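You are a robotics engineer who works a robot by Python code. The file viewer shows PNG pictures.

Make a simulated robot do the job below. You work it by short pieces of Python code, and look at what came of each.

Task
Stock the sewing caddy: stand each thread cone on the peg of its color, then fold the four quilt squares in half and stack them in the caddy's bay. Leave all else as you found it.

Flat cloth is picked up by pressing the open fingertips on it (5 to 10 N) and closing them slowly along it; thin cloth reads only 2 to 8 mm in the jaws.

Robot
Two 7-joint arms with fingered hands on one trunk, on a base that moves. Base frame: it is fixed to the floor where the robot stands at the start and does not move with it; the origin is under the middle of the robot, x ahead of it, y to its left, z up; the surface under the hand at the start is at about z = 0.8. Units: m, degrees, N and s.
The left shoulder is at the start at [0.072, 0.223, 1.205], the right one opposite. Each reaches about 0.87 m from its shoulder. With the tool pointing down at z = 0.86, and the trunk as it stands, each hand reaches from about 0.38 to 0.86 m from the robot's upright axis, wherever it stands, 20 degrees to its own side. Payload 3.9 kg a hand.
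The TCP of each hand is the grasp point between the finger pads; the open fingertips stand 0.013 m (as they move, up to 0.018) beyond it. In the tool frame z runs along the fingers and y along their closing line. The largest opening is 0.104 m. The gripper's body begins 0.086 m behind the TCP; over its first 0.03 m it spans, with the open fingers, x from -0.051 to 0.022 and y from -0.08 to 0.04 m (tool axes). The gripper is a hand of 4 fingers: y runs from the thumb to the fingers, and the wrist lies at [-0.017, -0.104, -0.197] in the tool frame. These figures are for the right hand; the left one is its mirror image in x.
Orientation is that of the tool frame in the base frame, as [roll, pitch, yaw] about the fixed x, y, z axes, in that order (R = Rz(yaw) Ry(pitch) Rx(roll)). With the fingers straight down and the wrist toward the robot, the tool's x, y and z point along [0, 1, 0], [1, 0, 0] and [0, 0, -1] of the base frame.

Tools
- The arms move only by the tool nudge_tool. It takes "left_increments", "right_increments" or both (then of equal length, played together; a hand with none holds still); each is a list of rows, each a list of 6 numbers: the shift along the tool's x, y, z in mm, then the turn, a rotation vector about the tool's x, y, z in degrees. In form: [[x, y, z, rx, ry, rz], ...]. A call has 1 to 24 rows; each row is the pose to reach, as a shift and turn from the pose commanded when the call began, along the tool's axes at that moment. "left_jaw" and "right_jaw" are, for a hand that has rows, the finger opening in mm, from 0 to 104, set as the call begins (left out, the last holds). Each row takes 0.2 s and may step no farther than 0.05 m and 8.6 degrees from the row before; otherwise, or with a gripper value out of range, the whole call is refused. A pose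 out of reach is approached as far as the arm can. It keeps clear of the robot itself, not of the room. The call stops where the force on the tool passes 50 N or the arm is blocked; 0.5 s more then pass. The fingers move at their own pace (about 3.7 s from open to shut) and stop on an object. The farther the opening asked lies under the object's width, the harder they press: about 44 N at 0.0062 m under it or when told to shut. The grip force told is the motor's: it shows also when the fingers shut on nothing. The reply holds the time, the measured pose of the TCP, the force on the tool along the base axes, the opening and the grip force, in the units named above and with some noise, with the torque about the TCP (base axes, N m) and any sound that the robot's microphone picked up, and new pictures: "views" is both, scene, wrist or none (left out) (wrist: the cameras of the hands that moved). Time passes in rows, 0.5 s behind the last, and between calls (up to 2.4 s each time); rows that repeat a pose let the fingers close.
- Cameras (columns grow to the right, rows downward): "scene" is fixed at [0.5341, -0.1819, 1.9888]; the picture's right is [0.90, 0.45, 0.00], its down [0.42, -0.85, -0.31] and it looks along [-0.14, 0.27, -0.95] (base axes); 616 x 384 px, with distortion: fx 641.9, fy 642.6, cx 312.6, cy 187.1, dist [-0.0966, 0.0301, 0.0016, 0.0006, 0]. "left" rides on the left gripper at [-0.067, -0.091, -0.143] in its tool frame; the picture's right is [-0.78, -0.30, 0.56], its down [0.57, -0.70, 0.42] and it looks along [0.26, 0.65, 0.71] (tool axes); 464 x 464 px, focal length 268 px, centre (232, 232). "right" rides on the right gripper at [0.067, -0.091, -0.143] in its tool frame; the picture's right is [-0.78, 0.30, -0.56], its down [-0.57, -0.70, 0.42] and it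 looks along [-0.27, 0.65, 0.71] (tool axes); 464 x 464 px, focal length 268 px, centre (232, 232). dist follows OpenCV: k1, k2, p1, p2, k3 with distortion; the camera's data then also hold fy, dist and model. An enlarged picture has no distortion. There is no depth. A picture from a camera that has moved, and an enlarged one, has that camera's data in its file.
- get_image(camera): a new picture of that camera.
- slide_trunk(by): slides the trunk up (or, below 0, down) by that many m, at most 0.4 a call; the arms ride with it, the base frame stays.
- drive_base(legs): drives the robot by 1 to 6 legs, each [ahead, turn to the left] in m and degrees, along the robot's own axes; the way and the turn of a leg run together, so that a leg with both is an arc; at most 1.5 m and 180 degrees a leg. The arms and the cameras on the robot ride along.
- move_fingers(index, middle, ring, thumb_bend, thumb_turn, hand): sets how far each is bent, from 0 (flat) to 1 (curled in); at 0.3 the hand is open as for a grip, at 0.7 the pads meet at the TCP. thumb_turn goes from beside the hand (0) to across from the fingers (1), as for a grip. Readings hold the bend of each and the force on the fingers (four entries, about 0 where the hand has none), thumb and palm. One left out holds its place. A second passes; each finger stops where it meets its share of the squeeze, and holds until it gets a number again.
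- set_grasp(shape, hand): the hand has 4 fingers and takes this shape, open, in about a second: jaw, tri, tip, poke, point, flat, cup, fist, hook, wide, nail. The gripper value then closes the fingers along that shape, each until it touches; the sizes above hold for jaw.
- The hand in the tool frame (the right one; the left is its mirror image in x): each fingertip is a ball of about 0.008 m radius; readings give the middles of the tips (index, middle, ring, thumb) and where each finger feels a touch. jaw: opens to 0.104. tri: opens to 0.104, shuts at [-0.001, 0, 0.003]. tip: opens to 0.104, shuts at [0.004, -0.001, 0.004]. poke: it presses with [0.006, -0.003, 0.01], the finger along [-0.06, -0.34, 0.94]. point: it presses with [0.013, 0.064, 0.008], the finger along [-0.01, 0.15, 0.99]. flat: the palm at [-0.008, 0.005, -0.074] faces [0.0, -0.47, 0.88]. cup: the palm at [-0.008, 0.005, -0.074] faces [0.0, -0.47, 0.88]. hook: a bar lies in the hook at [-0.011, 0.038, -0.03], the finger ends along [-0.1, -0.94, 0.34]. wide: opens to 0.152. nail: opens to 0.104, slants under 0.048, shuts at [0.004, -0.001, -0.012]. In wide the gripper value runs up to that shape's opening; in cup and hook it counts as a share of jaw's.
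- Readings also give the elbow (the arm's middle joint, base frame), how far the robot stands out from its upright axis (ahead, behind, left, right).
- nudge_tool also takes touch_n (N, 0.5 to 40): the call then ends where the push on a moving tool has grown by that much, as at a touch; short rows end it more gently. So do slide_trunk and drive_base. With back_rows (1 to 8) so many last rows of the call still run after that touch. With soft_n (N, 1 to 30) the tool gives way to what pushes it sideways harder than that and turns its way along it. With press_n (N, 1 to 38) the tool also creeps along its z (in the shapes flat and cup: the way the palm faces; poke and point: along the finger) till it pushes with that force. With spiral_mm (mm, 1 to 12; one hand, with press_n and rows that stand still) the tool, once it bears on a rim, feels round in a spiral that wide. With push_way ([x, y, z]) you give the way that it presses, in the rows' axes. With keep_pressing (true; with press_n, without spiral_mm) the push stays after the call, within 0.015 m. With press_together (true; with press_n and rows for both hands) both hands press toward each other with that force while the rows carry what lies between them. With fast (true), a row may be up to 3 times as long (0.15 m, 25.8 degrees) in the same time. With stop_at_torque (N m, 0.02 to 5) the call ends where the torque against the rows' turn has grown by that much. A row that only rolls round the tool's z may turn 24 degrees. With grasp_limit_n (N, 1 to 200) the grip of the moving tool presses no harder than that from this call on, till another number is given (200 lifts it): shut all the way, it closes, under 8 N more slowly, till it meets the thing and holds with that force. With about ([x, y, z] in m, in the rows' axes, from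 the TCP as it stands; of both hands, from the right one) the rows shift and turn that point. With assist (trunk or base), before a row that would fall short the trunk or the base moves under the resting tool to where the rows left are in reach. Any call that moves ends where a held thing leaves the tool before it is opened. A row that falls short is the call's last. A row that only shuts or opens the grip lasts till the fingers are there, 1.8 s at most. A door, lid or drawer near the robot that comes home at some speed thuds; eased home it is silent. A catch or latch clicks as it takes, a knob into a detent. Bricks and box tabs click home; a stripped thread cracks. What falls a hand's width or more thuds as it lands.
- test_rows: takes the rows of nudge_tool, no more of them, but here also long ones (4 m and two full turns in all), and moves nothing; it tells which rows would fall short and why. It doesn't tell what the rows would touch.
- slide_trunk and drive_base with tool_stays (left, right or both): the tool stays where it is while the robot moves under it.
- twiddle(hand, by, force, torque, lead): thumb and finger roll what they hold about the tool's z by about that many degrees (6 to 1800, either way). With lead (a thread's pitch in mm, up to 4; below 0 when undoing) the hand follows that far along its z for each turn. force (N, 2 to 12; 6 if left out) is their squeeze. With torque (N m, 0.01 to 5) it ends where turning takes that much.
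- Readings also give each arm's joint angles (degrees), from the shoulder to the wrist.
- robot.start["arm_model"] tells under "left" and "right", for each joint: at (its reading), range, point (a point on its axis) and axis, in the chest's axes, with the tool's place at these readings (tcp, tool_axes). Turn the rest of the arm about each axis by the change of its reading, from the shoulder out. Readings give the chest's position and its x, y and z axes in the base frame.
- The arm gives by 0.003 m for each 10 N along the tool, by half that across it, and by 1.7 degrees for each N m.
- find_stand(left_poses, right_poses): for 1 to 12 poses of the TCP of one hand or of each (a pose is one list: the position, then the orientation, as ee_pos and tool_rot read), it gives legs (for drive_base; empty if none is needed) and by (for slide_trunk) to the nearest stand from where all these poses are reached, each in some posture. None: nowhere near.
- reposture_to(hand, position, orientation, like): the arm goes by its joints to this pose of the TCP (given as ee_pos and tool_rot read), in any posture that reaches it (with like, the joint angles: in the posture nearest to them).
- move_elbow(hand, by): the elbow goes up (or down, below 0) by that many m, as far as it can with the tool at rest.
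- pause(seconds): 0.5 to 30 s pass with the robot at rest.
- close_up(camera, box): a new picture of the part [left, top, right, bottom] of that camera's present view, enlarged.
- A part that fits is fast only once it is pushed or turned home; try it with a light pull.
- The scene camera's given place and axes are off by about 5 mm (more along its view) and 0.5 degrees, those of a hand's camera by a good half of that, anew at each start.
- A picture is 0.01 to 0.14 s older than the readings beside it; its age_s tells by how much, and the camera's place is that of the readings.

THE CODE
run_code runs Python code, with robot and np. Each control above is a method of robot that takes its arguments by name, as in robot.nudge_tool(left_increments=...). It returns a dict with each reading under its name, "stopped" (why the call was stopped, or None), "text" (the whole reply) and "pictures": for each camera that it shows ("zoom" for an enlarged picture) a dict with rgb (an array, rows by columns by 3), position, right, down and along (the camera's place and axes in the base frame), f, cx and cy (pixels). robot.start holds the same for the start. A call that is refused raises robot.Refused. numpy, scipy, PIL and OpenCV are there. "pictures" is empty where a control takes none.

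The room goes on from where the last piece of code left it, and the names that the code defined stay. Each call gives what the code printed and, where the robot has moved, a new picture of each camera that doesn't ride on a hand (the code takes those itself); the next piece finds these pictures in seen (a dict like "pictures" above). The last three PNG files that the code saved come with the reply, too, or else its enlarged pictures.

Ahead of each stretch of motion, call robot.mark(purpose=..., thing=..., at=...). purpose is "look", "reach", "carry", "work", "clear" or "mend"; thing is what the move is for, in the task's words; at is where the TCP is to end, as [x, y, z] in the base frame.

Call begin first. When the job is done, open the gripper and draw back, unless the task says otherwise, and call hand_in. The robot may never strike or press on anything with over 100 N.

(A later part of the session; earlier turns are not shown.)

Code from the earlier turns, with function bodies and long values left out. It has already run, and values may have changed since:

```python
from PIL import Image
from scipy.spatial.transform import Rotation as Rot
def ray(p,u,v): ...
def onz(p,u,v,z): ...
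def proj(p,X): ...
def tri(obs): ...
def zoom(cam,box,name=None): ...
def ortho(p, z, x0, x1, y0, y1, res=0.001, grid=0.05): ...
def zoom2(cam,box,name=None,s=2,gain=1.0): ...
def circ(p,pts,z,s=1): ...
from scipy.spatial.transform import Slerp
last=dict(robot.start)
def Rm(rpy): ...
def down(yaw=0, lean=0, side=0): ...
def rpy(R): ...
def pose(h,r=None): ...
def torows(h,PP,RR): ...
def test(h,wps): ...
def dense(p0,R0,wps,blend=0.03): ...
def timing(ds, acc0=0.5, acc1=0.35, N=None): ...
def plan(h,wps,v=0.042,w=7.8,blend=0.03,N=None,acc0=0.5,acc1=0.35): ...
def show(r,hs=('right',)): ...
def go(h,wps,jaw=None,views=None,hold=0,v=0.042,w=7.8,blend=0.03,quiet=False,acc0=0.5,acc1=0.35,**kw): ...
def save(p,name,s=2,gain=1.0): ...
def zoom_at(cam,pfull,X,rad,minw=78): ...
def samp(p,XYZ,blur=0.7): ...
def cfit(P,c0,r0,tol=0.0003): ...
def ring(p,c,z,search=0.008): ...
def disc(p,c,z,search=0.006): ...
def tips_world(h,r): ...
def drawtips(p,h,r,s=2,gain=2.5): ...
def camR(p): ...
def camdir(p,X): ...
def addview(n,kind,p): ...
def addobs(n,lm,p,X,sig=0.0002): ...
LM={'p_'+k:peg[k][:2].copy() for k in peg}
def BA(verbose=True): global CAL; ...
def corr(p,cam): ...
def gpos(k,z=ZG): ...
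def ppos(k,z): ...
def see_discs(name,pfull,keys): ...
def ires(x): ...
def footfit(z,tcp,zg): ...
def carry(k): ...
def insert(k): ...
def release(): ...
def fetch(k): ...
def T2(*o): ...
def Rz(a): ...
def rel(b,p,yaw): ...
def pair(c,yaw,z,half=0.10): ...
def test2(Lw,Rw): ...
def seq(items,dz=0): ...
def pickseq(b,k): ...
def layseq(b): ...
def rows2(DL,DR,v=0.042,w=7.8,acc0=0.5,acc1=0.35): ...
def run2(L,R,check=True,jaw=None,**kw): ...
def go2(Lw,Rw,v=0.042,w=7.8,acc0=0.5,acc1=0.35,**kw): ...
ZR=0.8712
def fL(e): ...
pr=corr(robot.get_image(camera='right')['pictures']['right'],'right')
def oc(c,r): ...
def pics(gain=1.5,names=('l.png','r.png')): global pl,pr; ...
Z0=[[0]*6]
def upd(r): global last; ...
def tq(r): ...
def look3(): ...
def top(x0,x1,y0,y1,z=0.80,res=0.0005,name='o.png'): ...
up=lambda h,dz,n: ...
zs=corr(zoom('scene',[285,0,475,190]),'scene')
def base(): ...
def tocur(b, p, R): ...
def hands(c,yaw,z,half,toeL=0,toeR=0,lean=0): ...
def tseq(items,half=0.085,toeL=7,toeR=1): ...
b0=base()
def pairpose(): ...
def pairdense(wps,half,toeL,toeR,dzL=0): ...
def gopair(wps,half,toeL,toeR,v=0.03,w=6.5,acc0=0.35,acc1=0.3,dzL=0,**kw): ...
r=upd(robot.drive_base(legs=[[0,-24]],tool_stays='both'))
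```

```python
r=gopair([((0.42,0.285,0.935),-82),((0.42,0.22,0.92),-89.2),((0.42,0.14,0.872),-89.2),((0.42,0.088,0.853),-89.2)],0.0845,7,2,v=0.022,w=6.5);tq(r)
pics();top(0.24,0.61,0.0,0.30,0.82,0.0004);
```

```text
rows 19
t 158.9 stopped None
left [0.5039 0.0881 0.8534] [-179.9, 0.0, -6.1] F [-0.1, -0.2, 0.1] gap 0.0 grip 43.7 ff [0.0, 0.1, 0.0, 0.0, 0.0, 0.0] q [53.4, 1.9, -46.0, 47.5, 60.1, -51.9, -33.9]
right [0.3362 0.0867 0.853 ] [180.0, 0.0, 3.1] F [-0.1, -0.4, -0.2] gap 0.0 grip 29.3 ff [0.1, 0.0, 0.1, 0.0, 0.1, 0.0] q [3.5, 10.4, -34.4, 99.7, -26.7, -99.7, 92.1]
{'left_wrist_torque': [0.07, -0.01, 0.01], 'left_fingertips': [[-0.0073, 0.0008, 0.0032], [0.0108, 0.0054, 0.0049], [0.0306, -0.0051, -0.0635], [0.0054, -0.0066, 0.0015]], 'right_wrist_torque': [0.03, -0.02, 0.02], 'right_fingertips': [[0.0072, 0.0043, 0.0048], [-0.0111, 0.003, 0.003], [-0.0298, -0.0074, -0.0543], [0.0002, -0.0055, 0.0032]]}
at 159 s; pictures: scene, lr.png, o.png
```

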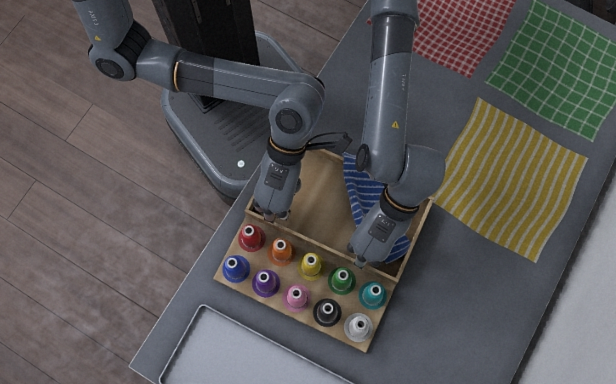

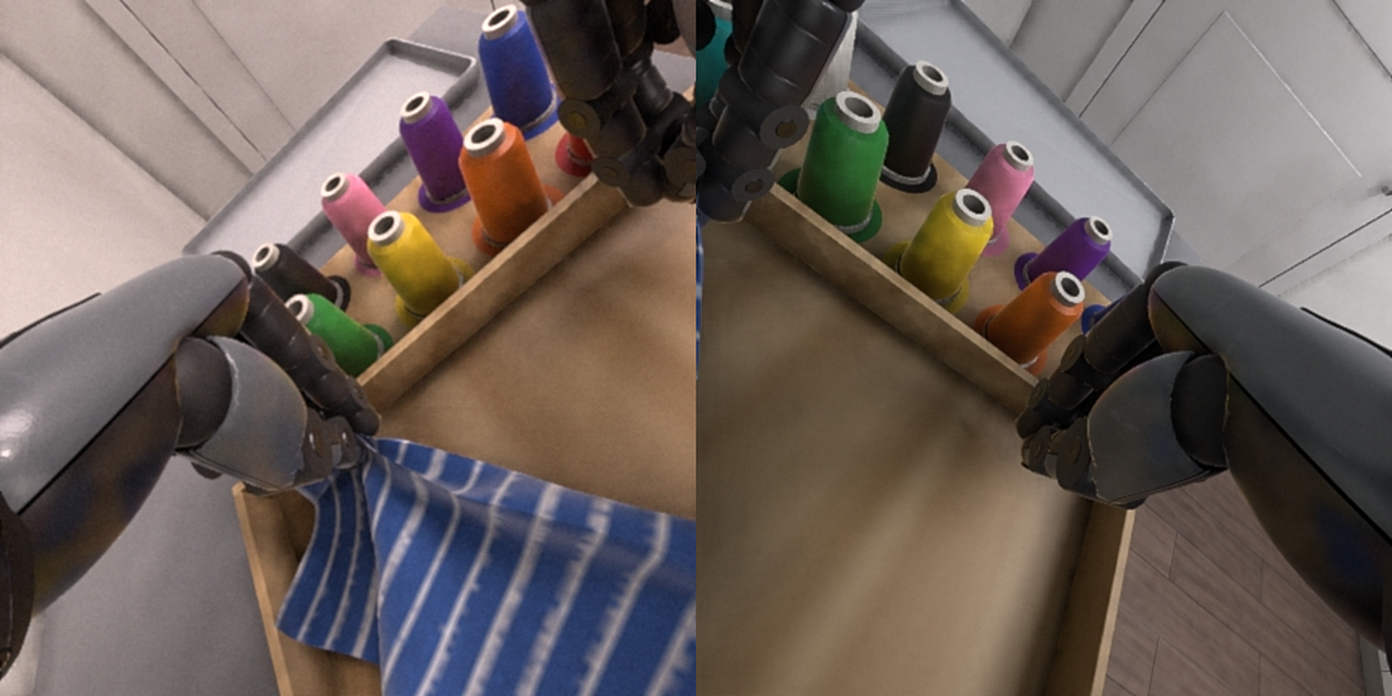

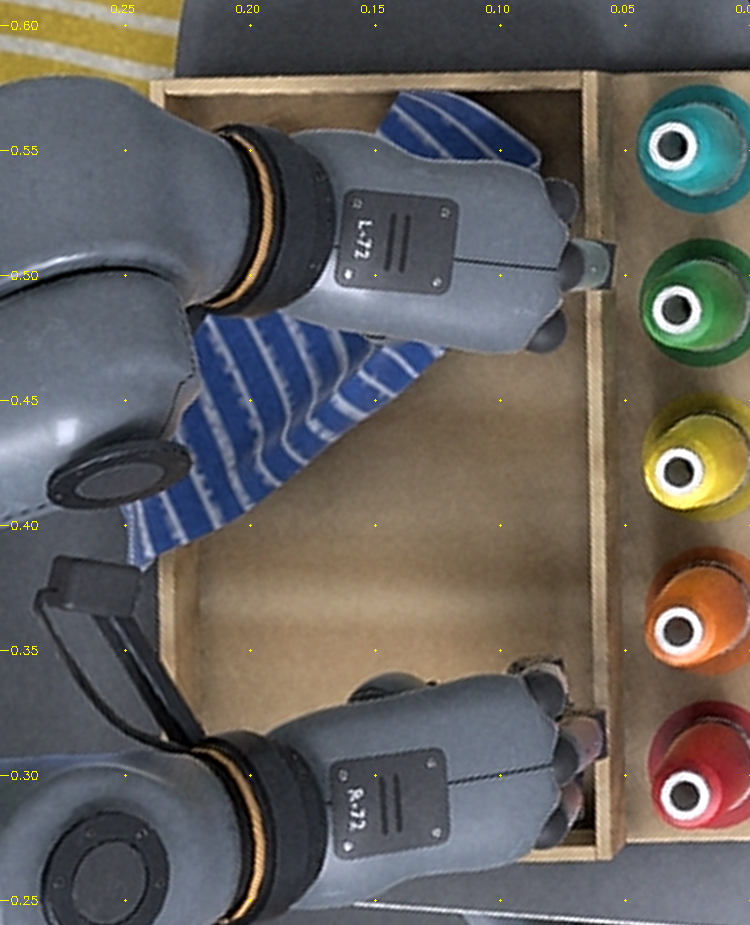

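```python
zs=corr(zoom('scene',[320,130,440,270]),'scene');save(zs,'a.png',2,1.5)
zl=corr(zoom('left',[164,164,464,464]),'left');save(zl,'b.png',2,1.6)
print(last['left_elbow'],last['right_elbow'],last['chest position'])
```

```text
[0.3437, 0.4779, 1.128] [-0.0281, 0.1819, 1.003] [-0.0169, 0.4632, 1.2889]
at 159 s; pictures: a.png, b.png
```

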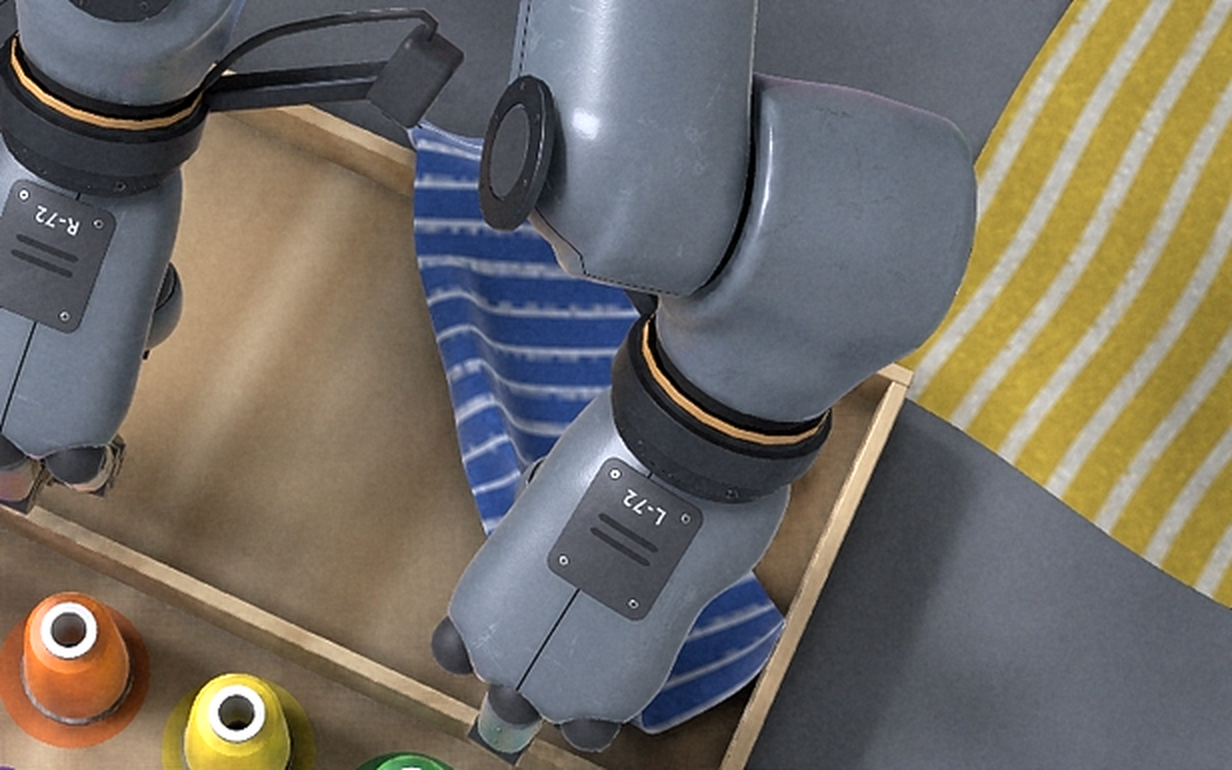

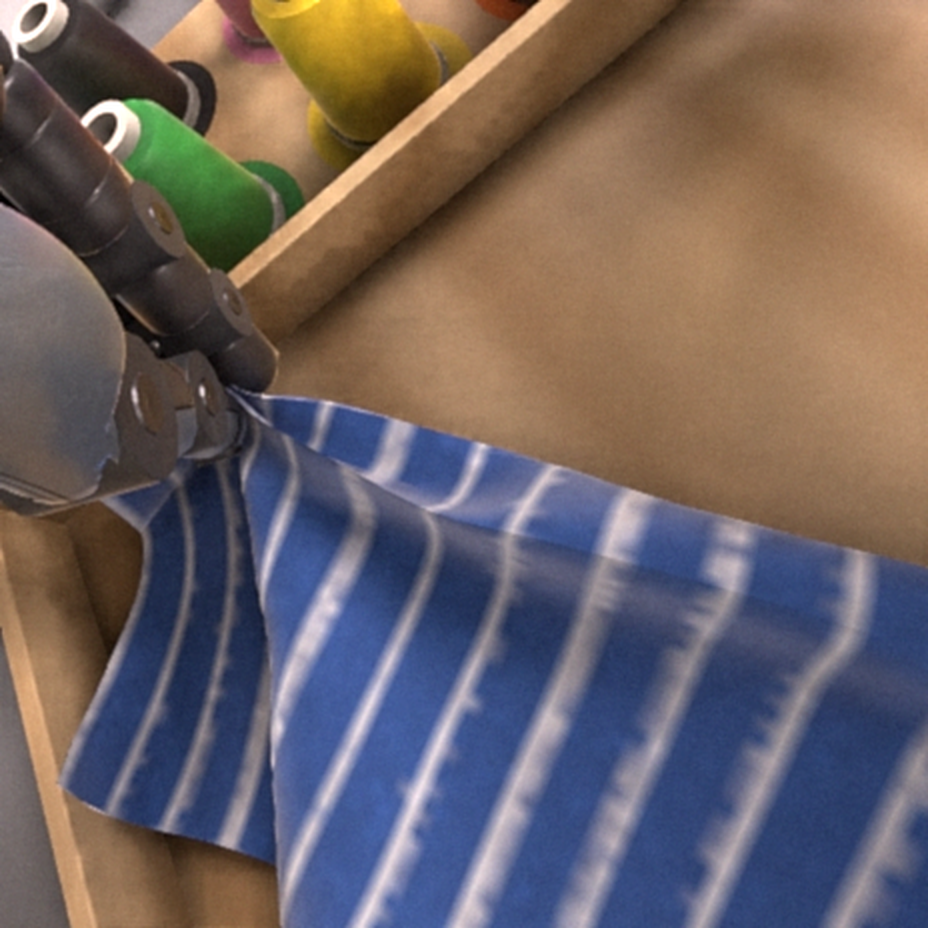

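```python
edge=np.array([(240,390),(328,402),(400,420),(483,445),(560,467),(635,492),(738,520),(860,550),(928,567),(1200,635)])/2
for uv in [(416,145),(415,180),(416,225),(422,262),(428,298),(440,337),(448,378),(457,412),(465,452),(475,492),(485,525)]:
    zz=np.linspace(0.80,0.87,141);X=np.array([onz(zs,uv[0]/2,uv[1]/2,z) for z in zz]);q=proj(zl,X)
    e=np.abs(q[:,1]-np.interp(q[:,0],edge[:,0],edge[:,1]));i=e.argmin();print(uv,X[i],q[i]*2,round(e[i],1),round(e.max(),1))
for yaw in (37,20,0):
    print(yaw,test('right',[((0.34,0.11,0.90),down(-60)),((0.38,0.17,0.90),down(yaw)),((0.405,0.195,0.89),down(yaw)),((0.405,0.195,0.825),down(yaw)),((0.39,0.17,0.90),down(yaw+10)),((0.335,0.10,0.90),down(90)),((0.335,0.09,0.85),down(90))])['text'][:400])
```

```text
(416, 145) [0.394  0.2211 0.87  ] [1928.5357  791.8075] 78.4 160.8
(415, 180) [0.3992 0.2095 0.87  ] [1606.3092  666.9961] 16.0 108.2
(416, 225) [0.4039 0.2029 0.847 ] [1328.2864  634.3286] 0.3 56.6
(422, 262) [0.4095 0.1979 0.828 ] [1175.2012  628.5661] 0.1 54.5
(428, 298) [0.4165 0.1888 0.822 ] [1043.766   595.9557] 0.0 56.3
(440, 337) [0.4264 0.1775 0.823 ] [907.3056 561.389 ] 0.2 50.9
(448, 378) [0.4349 0.167  0.8175] [802.3465 535.7029] 0.1 50.8
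(457, 412) [0.4429 0.1575 0.8165] [718.6182 514.423 ] 0.2 45.6
(465, 452) [0.4512 0.1469 0.8125] [640.6001 493.833 ] 0.2 44.2
(475, 492) [0.4606 0.1347 0.8155] [555.3976 465.7458] 0.0 40.7
(485, 525) [0.4689 0.125  0.818 ] [490.148  447.1409] 0.0 37.9
37 every row is in reach
right fingertips at the last pose, as now bent (base frame): [[0.327, 0.094, 0.846], [0.345, 0.092, 0.847], [0.364, 0.083, 0.905], [0.334, 0.085, 0.848]]
20 every row is in reach
right fingertips at the last pose, as now bent (base frame): [[0.327, 0.094, 0.846], [0.345, 0.092, 0.847], [0.364, 0.083, 0.905], [0.334, 0.085, 0.848]]
0 every row is in reach
right fingertips at the last pose, as now bent (base frame): [[0.327, 0.094, 0.846], [0.345, 0.092, 0.847], [0.364, 0.083, 0.905], [0.334, 0.085, 0.848]]
at 159 s; pictures: scene
```

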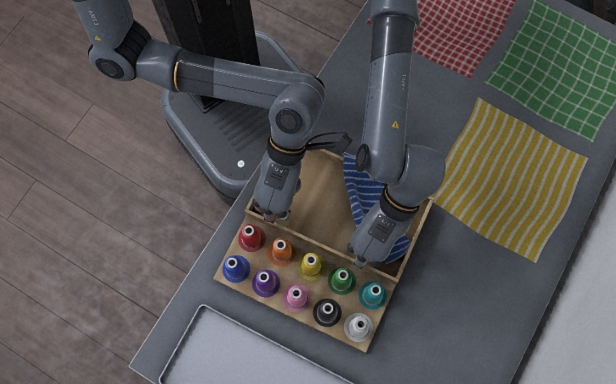

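```python
robot.mark(purpose='mend',thing='blue quilt square',at=[0.41,0.192,0.823])
wps=[((0.336,0.10,0.895),down(-80),0.02),((0.37,0.16,0.90),down(-10),0.03),((0.405,0.19,0.872),down(8))]
P,RR=plan('right',wps,v=0.03,w=8);rows=torows('right',P,RR);t=robot.test_rows(right_increments=rows)['text'];print(len(rows),t.split('\n')[0]);assert 'every row' in t
r=upd(robot.nudge_tool(right_increments=rows,right_jaw=42));show(r,('left','right'))
pics();zs=top(0.24,0.61,0.0,0.33,0.82,0.0004)
Image.fromarray(np.clip(ortho(pr,0.818,0.33,0.6,0.06,0.33,0.0004)*1.6,0,255).astype(np.uint8)).save('a.png')
```

```text
14 every row is in reach
t 162.3 stopped None
left [0.5043 0.0887 0.8528] [-179.9, 0.0, -6.1] F [-0.1, -0.4, 0.1] gap 0.0 grip 43.9 ff [0.1, 0.1, 0.0, 0.0, 0.1, 0.1] q [53.4, 1.9, -46.0, 47.4, 60.2, -51.8, -34.0]
right [0.4053 0.1896 0.8724] [-179.9, 0.1, 97.9] F [0.0, -0.3, 0.1] gap 0.0407 grip 0.1 ff [0.0, 0.0, 0.0, 0.0, 0.0, 0.1] q [13.8, 34.7, -46.3, 112.8, 19.4, -60.2, 23.9]
at 162 s; pictures: scene, lr.png, o.png, a.png
```

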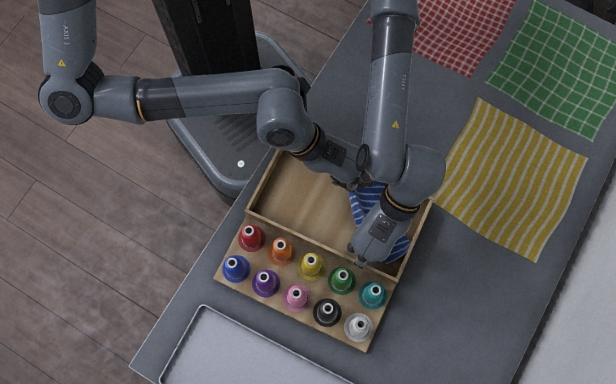

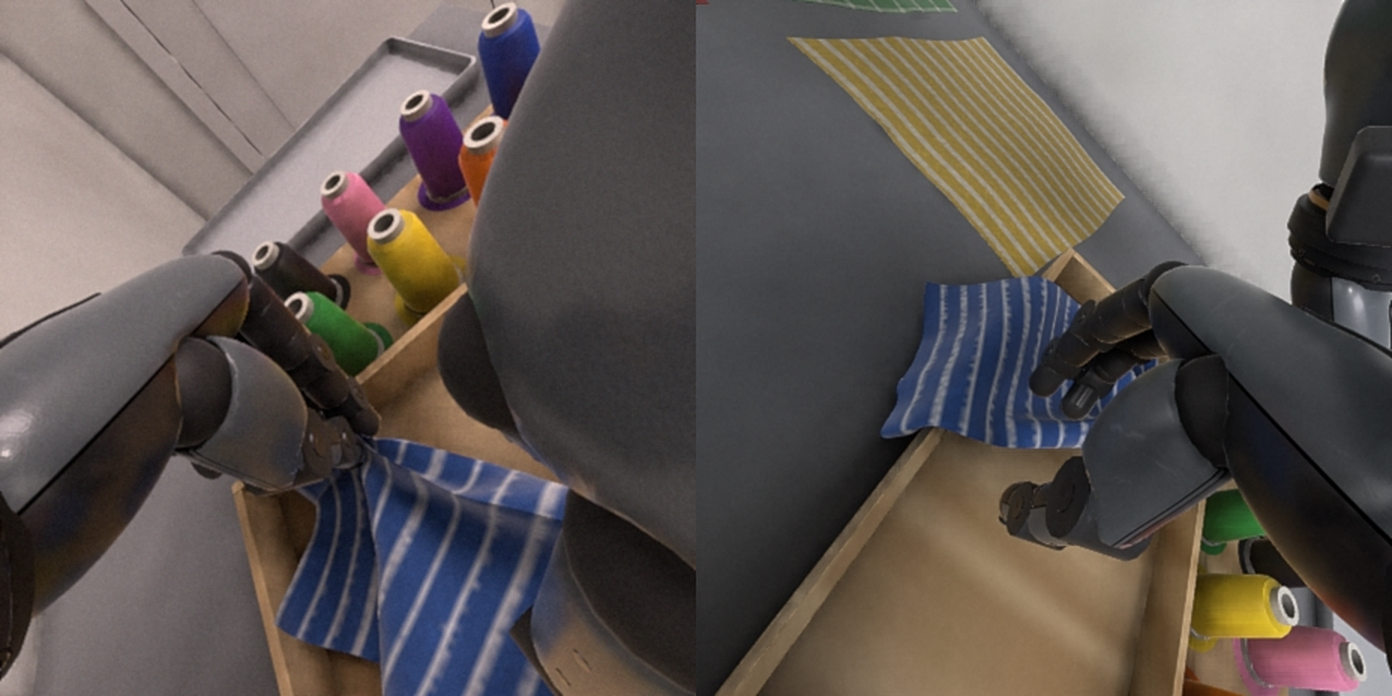

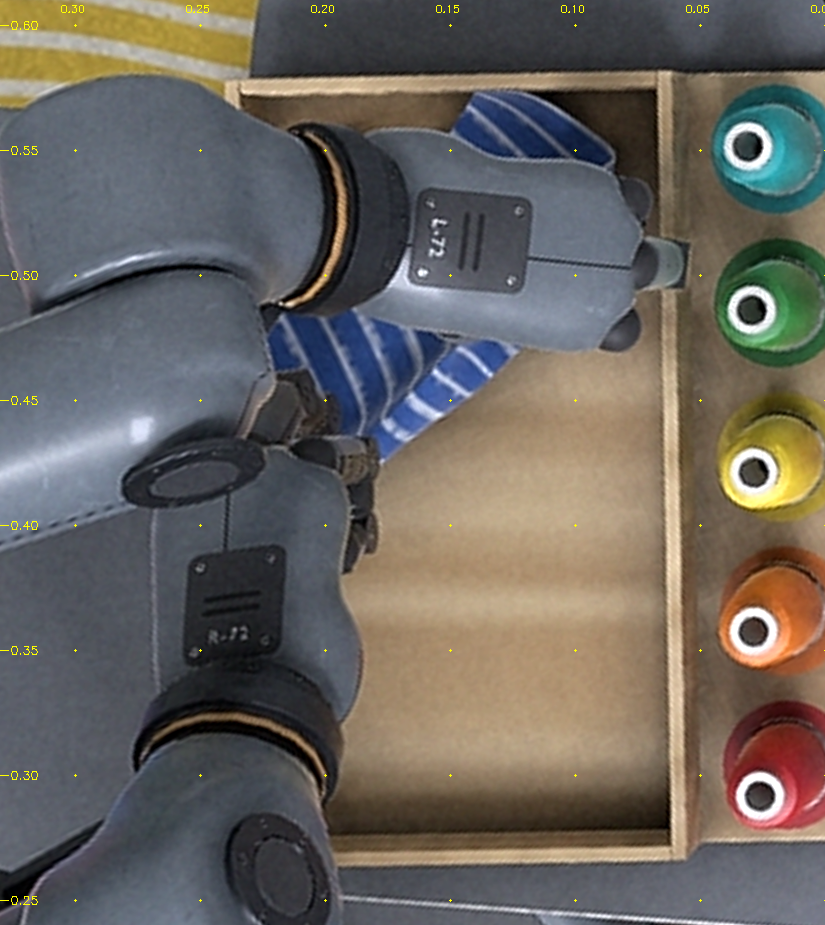

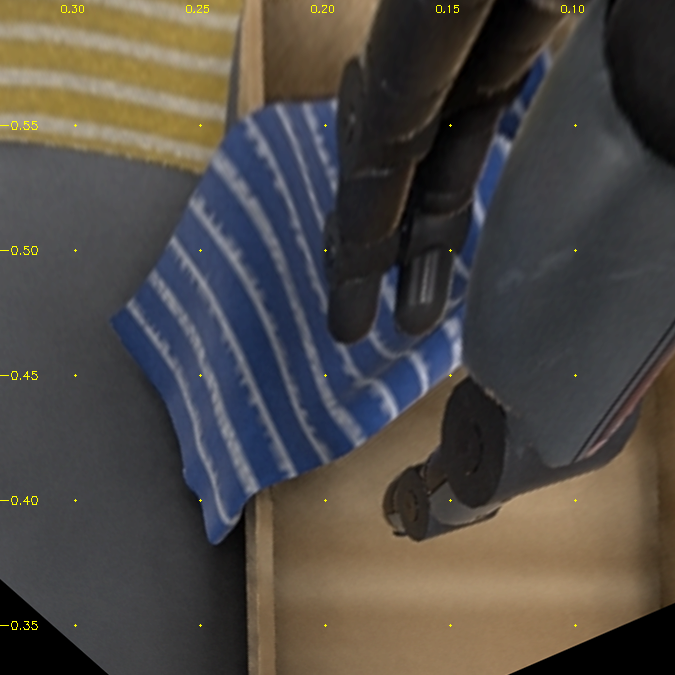

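```python
Rq=down(3,0.8)
r=go('right',[((0.4065,0.2005,0.86),Rq,0.01),((0.4065,0.2005,0.827),Rq)],v=0.012,w=3,touch_n=6);tq(r)
r=upd(robot.nudge_tool(right_increments=Z0*4,press_n=5));show(r);tq(r)
zoom2('right',[150,200,310,360],'a.png',gain=2.2);
```

```text
t 164.6 stopped None
right [0.4072 0.2005 0.8269] [179.1, -0.1, 92.8] F [-0.1, -0.4, 0.1] gap 0.0407 grip 0.0 ff [0.1, 0.0, 0.1, 0.1, 0.0, 0.0] q [10.5, 29.5, -48.5, 105.5, 9.6, -55.0, 29.4]
{'left_wrist_torque': [0.1, -0.03, 0.01], 'left_fingertips': [[-0.0073, 0.0008, 0.0032], [0.0108, 0.0054, 0.0049], [0.0306, -0.0051, -0.0635], [0.0054, -0.0066, 0.0015]], 'right_wrist_torque': [0.02, -0.02, 0.01], 'right_fingertips': [[0.0088, 0.0292, 0.0036], [-0.0111, 0.0293, 0.0034], [-0.0298, -0.0074, -0.0543], [0.0009, -0.0298, 0.0032]]}
t 165.9 stopped None
right [0.4076 0.2011 0.8237] [179.2, -0.1, 92.8] F [-0.2, -0.7, 6.0] gap 0.0425 grip 0.1 ff [0.0, 0.1, 0.1, 0.1, 4.9, 0.0] q [10.6, 29.2, -48.6, 104.8, 9.5, -54.6, 29.3]
{'left_wrist_torque': [0.08, -0.01, 0.0], 'left_fingertips': [[-0.0073, 0.0008, 0.0032], [0.0108, 0.0054, 0.0049], [0.0306, -0.0051, -0.0635], [0.0054, -0.0066, 0.0015]], 'right_wrist_torque': [0.06, 0.18, 0.03], 'right_fingertips': [[0.0095, 0.0276, 0.0035], [-0.0108, 0.028, 0.0024], [-0.0298, -0.0074, -0.0543], [0.0009, -0.0298, 0.0032]], 'right_touch': [None, None, None, [0.004, -0.0329, 0.0129]]}
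at 166 s; pictures: scene, a.png
```

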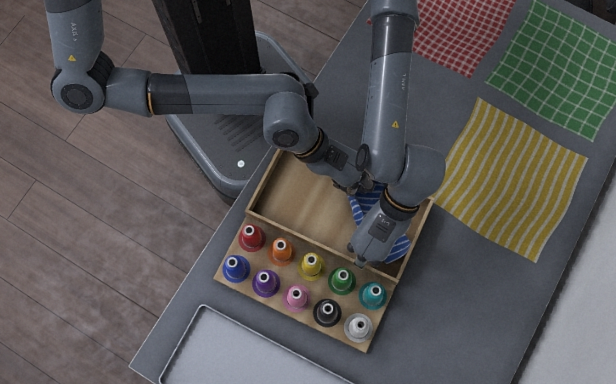

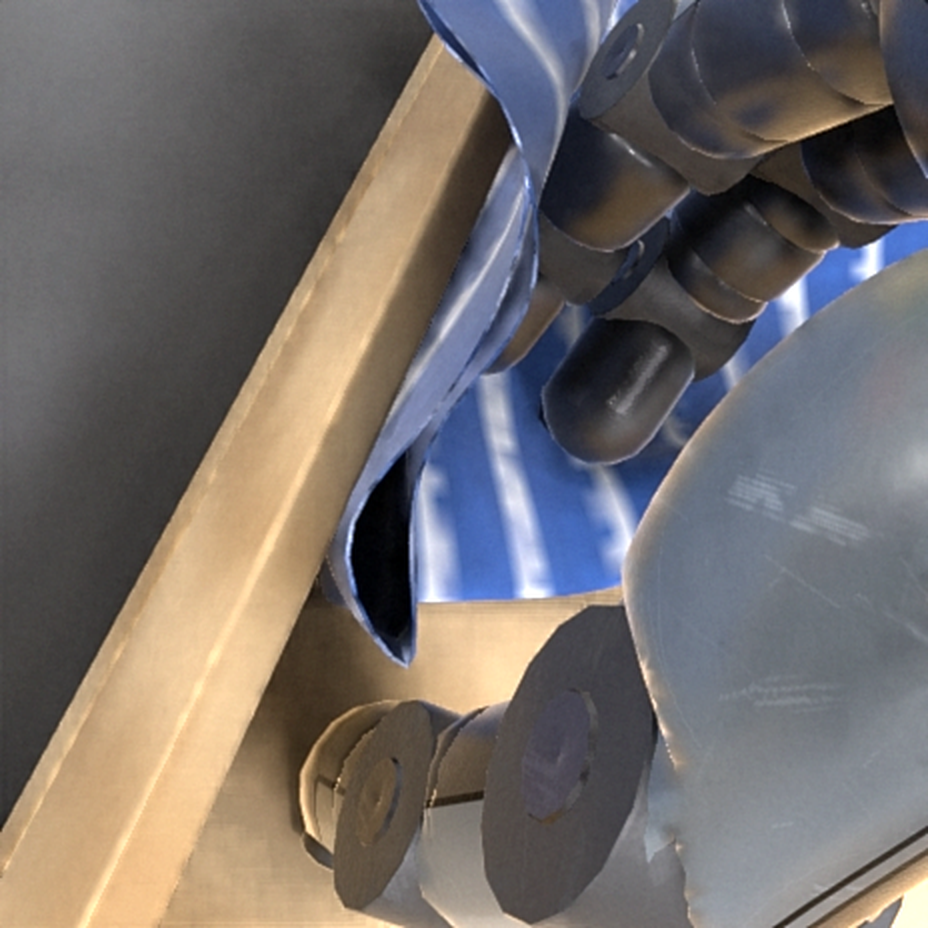

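```python
rows=[[0,12*min(1,(i+1)/6),0,1.2*min(1,(i+1)/2),0,0] for i in range(9)]
r=upd(robot.nudge_tool(right_increments=rows,press_n=5,right_jaw=0));show(r);tq(r)
zoom2('right',[150,200,310,360],'a.png',gain=2.2);pics()
```

```text
t 168.9 stopped None
right [0.4197 0.2017 0.8241] [179.9, 0.1, 92.9] F [-0.2, -1.1, 4.3] gap 0.0 grip 44.0 ff [0.1, 0.0, 0.0, 0.1, 0.0, 0.0] q [12.9, 27.8, -48.8, 102.4, 10.7, -55.6, 28.9]
{'left_wrist_torque': [0.09, -0.01, 0.0], 'left_fingertips': [[-0.0073, 0.0008, 0.0032], [0.0108, 0.0054, 0.0049], [0.0306, -0.0051, -0.0635], [0.0054, -0.0066, 0.0015]], 'right_wrist_torque': [0.09, 0.0, 0.04], 'right_fingertips': [[0.0059, 0.0003, 0.0037], [-0.0112, 0.0002, 0.0045], [-0.0298, -0.0074, -0.0543], [-0.0004, -0.0085, 0.0041]]}
at 169 s; pictures: scene, a.png, lr.png
```

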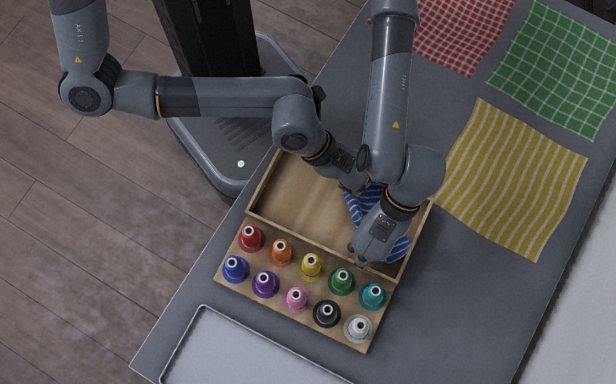

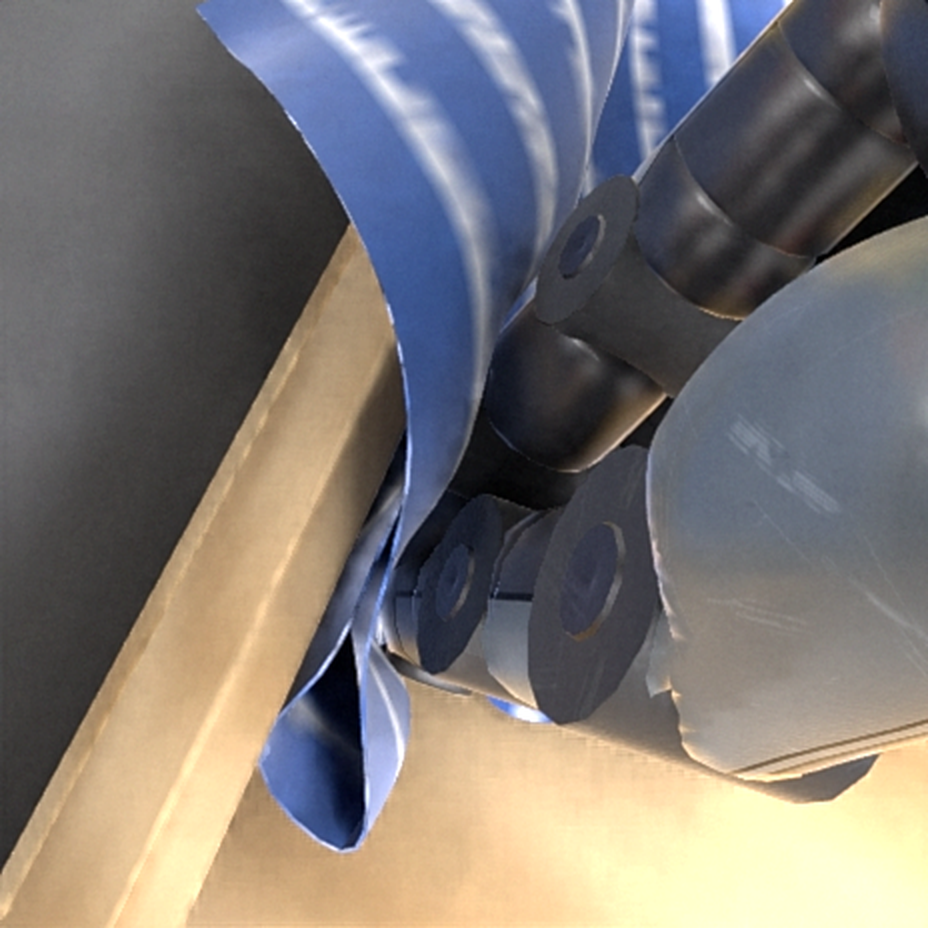

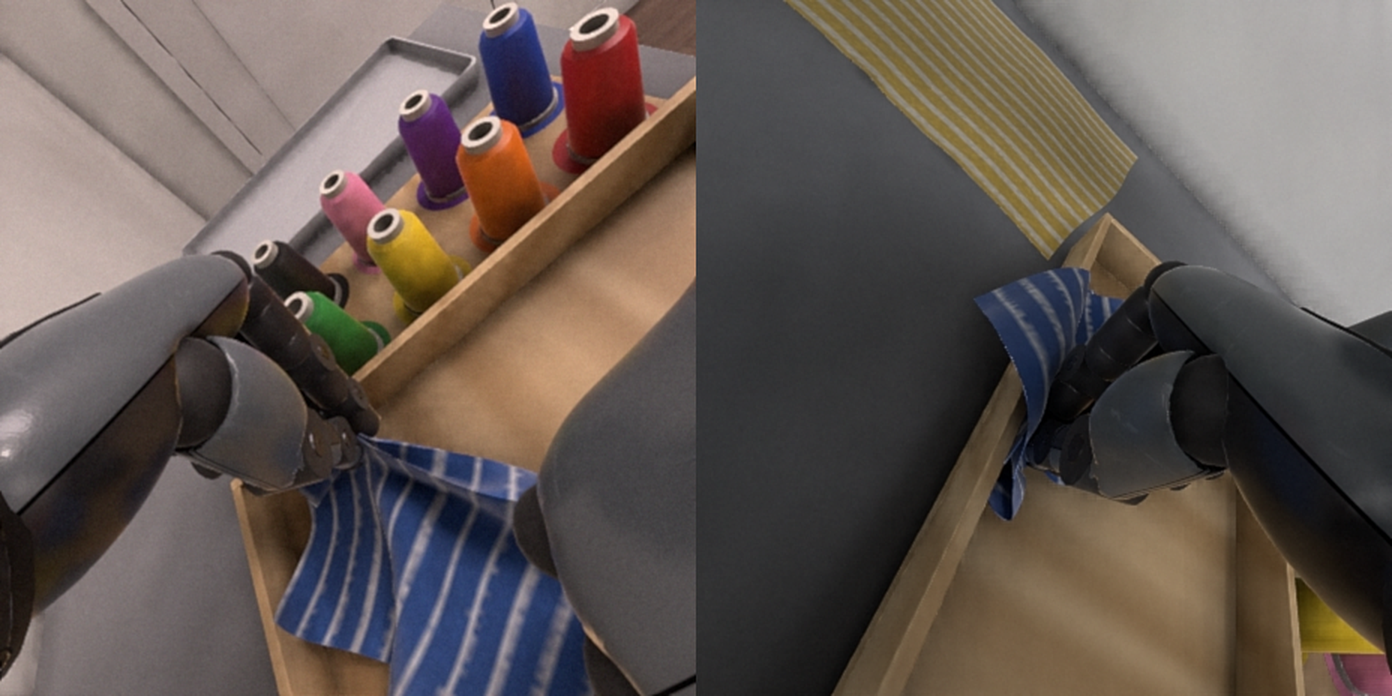

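```python
r=go('right',[((0.417,0.192,0.86),down(8),0.02),((0.395,0.16,0.872),down(35))],v=0.018,w=6);tq(r)
zoom2('right',[150,200,310,360],'a.png',gain=2.2);pics();zs=top(0.24,0.61,0.0,0.33,0.82,0.0004)
```

```text
t 171.6 stopped None
right [0.394  0.1591 0.8683] [179.9, -0.6, 124.8] F [-0.1, -0.2, -0.2] gap 0.0 grip 2.9 ff [0.0, 0.0, 0.0, 0.1, 0.0, 0.0] q [22.2, 47.4, -47.0, 110.4, 54.9, -51.4, -10.6]
{'left_wrist_torque': [0.08, -0.01, 0.01], 'left_fingertips': [[-0.0068, -0.0013, 0.0032], [0.0108, 0.0054, 0.0049], [0.0306, -0.0051, -0.0635], [0.0054, -0.0066, 0.0015]], 'right_wrist_torque': [0.04, -0.01, 0.0], 'right_fingertips': [[0.0063, 0.0063, 0.0047], [-0.0108, 0.0031, 0.0033], [-0.0301, -0.0054, -0.0616], [0.0001, -0.0057, 0.0022]]}
at 172 s; pictures: scene, a.png, lr.png, o.png
```

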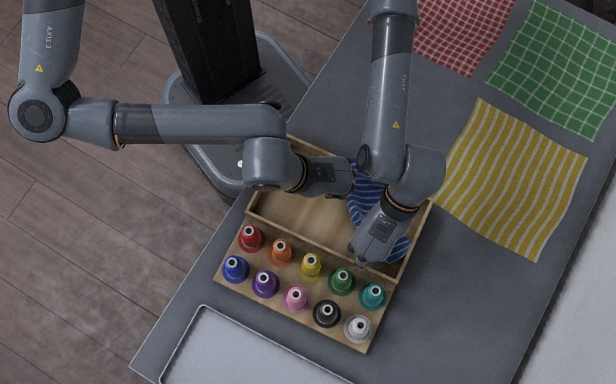

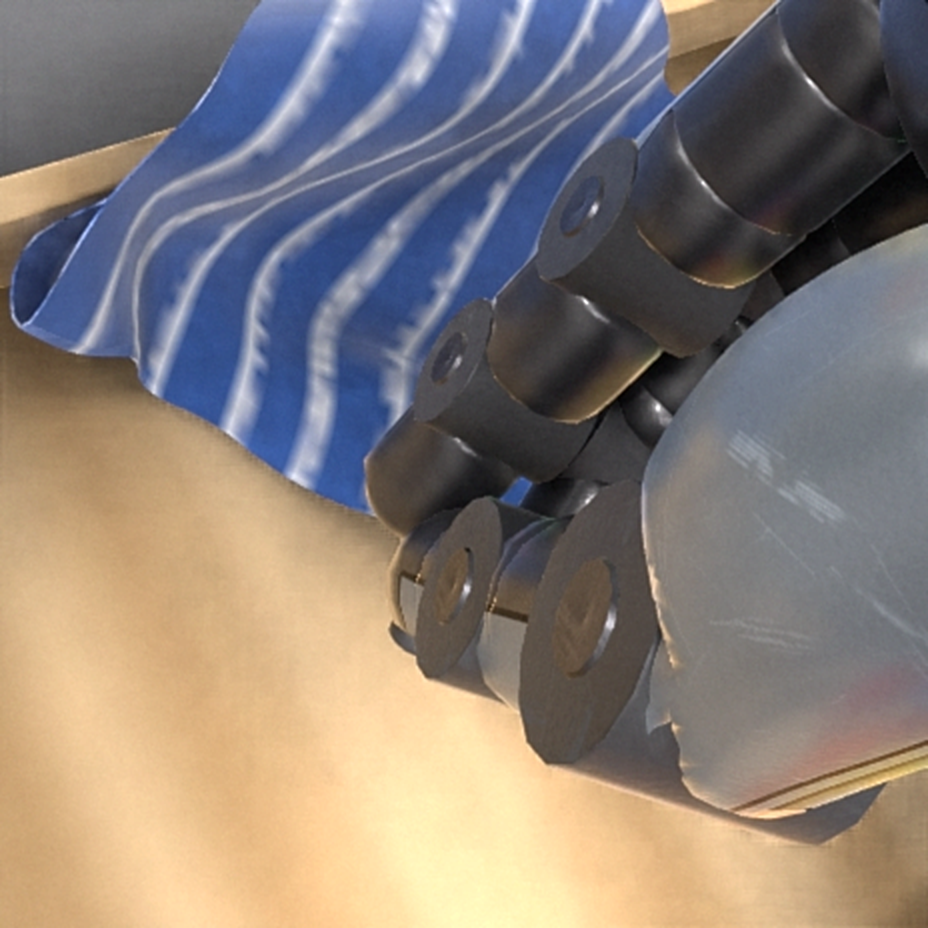

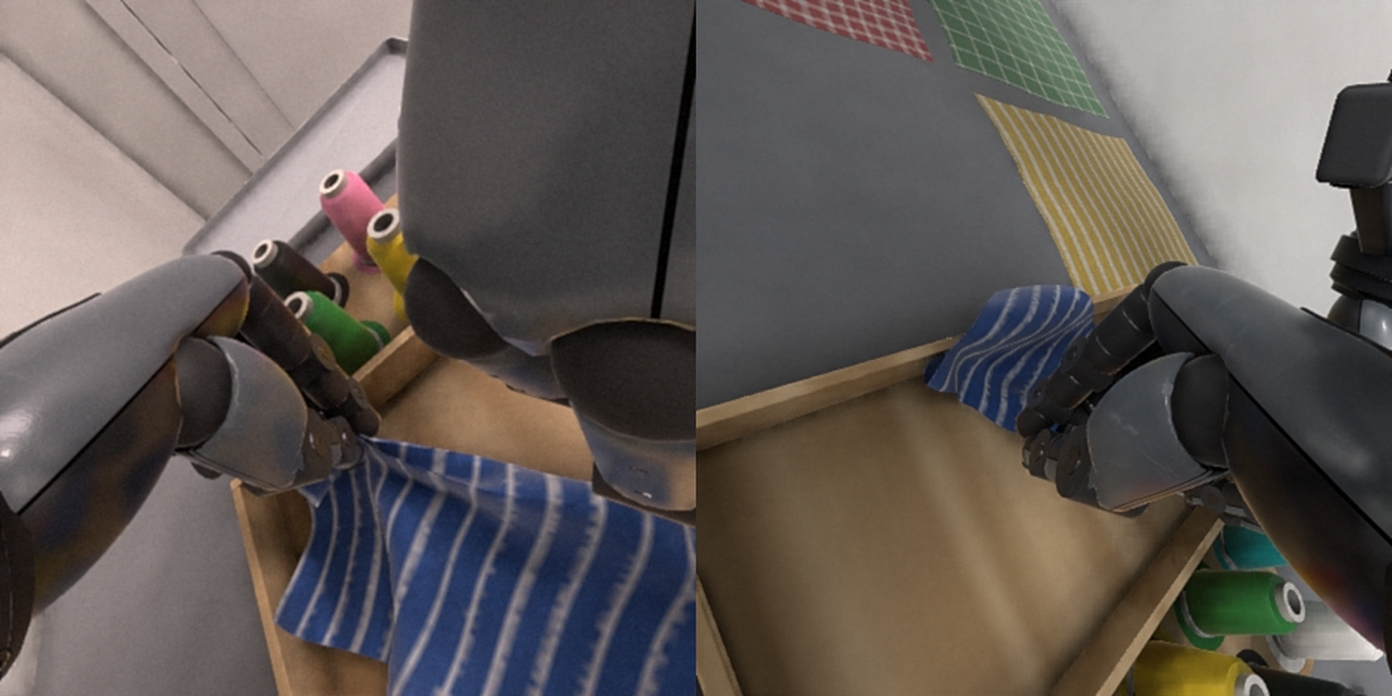

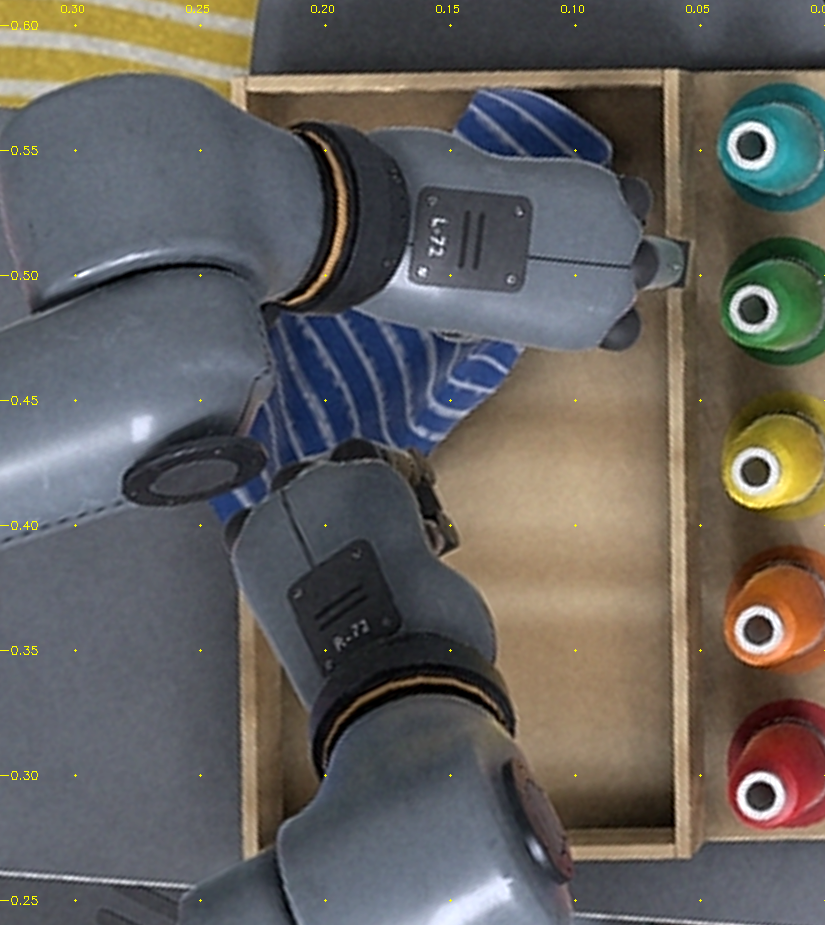

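```python
zr=corr(zoom('right',[130,170,290,330]),'right')
Image.fromarray(np.clip(ortho(zr,0.815,0.34,0.54,0.09,0.29,0.00025,0.02)*2.0,0,255).astype(np.uint8)).save('a.png')
def caddy():
    Sx=corr(robot.get_image(camera='scene')['pictures']['scene'],'scene');out={}
    for k in ('blue','purple','pink','black','white'):
        X=np.r_[LM['p_'+k],ZR];z=corr(zoom_at('scene',Sx,X,0.02,64),'scene');o=ring(z,X,ZR,0.008)[0];out[k]=o[0][:2]-X[:2]
    return out
print(caddy())
```

```text
{'blue': array([-0.0008,  0.0005]), 'purple': array([-0.0006,  0.0005]), 'pink': array([ 0.0015, -0.0014]), 'black': array([ 0.0001, -0.0016]), 'white': array([ 0.0006, -0.0019])}
at 172 s; pictures: a.png
```

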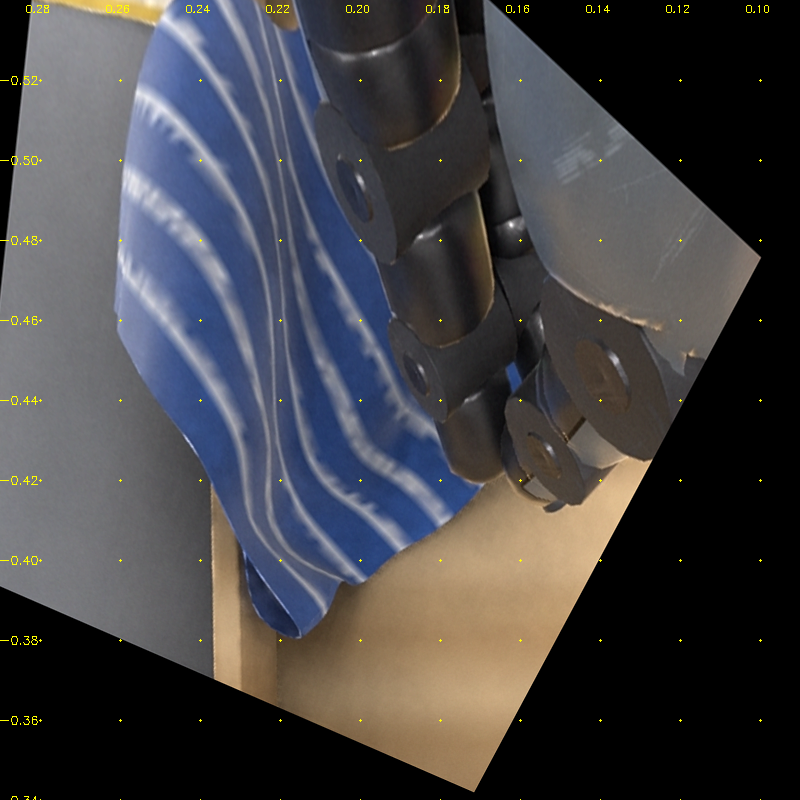

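```python
robot.mark(purpose='mend',thing='blue quilt square',at=[0.366,0.097,0.825])
Rq=down(15)
r=go('right',[((0.416,0.191,0.858),Rq,0.015),((0.416,0.191,0.827),Rq)],v=0.018,w=7)
r=upd(robot.nudge_tool(right_increments=Z0*2,press_n=3));show(r)
p,_=pose('right');P0=np.array([0.504,0.088])
def arc(a0,a1,r0,r1,y0,y1,n):
    u=timing(np.array([0,1.0]),0.4,0.4,n);a=np.radians(a0+(a1-a0)*u);rr=r0+(r1-r0)*u
    return [np.r_[P0+q*np.array([np.cos(t),np.sin(t)]),p[2]] for t,q in zip(a,rr)],[down(y0+(y1-y0)*s) for s in u]
PP,RR=arc(130.5,153,0.1355,0.135,15,37,8)
r=upd(robot.nudge_tool(right_increments=torows('right',PP,RR),press_n=3));show(r);tq(r)
zoom2('right',[110,150,330,370],'a.png',gain=2.0);pics();zs=top(0.24,0.61,0.0,0.33,0.82,0.0004)
```

```text
t 173.4 stopped None
right [0.4162 0.1911 0.8271] [-179.9, 0.1, 105.1] F [-0.2, -0.3, -0.2] gap 0.0 grip 43.4 ff [0.0, 0.1, 0.0, 0.0, 0.0, 0.1] q [16.5, 34.1, -49.6, 103.9, 24.9, -51.5, 15.4]
t 174.2 stopped None
right [0.4161 0.1907 0.8242] [-179.9, 0.1, 105.1] F [-0.3, -0.3, -0.1] gap 0.0 grip 43.8 ff [0.0, 0.0, 0.0, 0.1, 0.1, 0.1] q [16.4, 33.9, -49.7, 103.4, 24.8, -51.1, 15.3]
t 176.3 stopped None
right [0.384  0.1499 0.8234] [-179.9, 0.0, 127.0] F [-0.1, 0.5, 3.8] gap 0.0 grip 44.2 ff [0.0, 0.0, 0.0, 0.1, 0.0, 0.0] q [22.9, 48.4, -52.4, 105.1, 57.2, -44.4, -16.1]
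{'left_wrist_torque': [0.08, 0.0, 0.0], 'left_fingertips': [[-0.0068, -0.0013, 0.0032], [0.0108, 0.0054, 0.0049], [0.0306, -0.0051, -0.0635], [0.0054, -0.0066, 0.0015]], 'right_wrist_torque': [0.11, -0.05, 0.0], 'right_fingertips': [[0.0073, 0.0034, 0.0044], [-0.011, -0.0012, 0.0037], [-0.0293, -0.0043, -0.0645], [-0.0009, -0.001, 0.0007]]}
at 176 s; pictures: scene, a.png, lr.png, o.png
```

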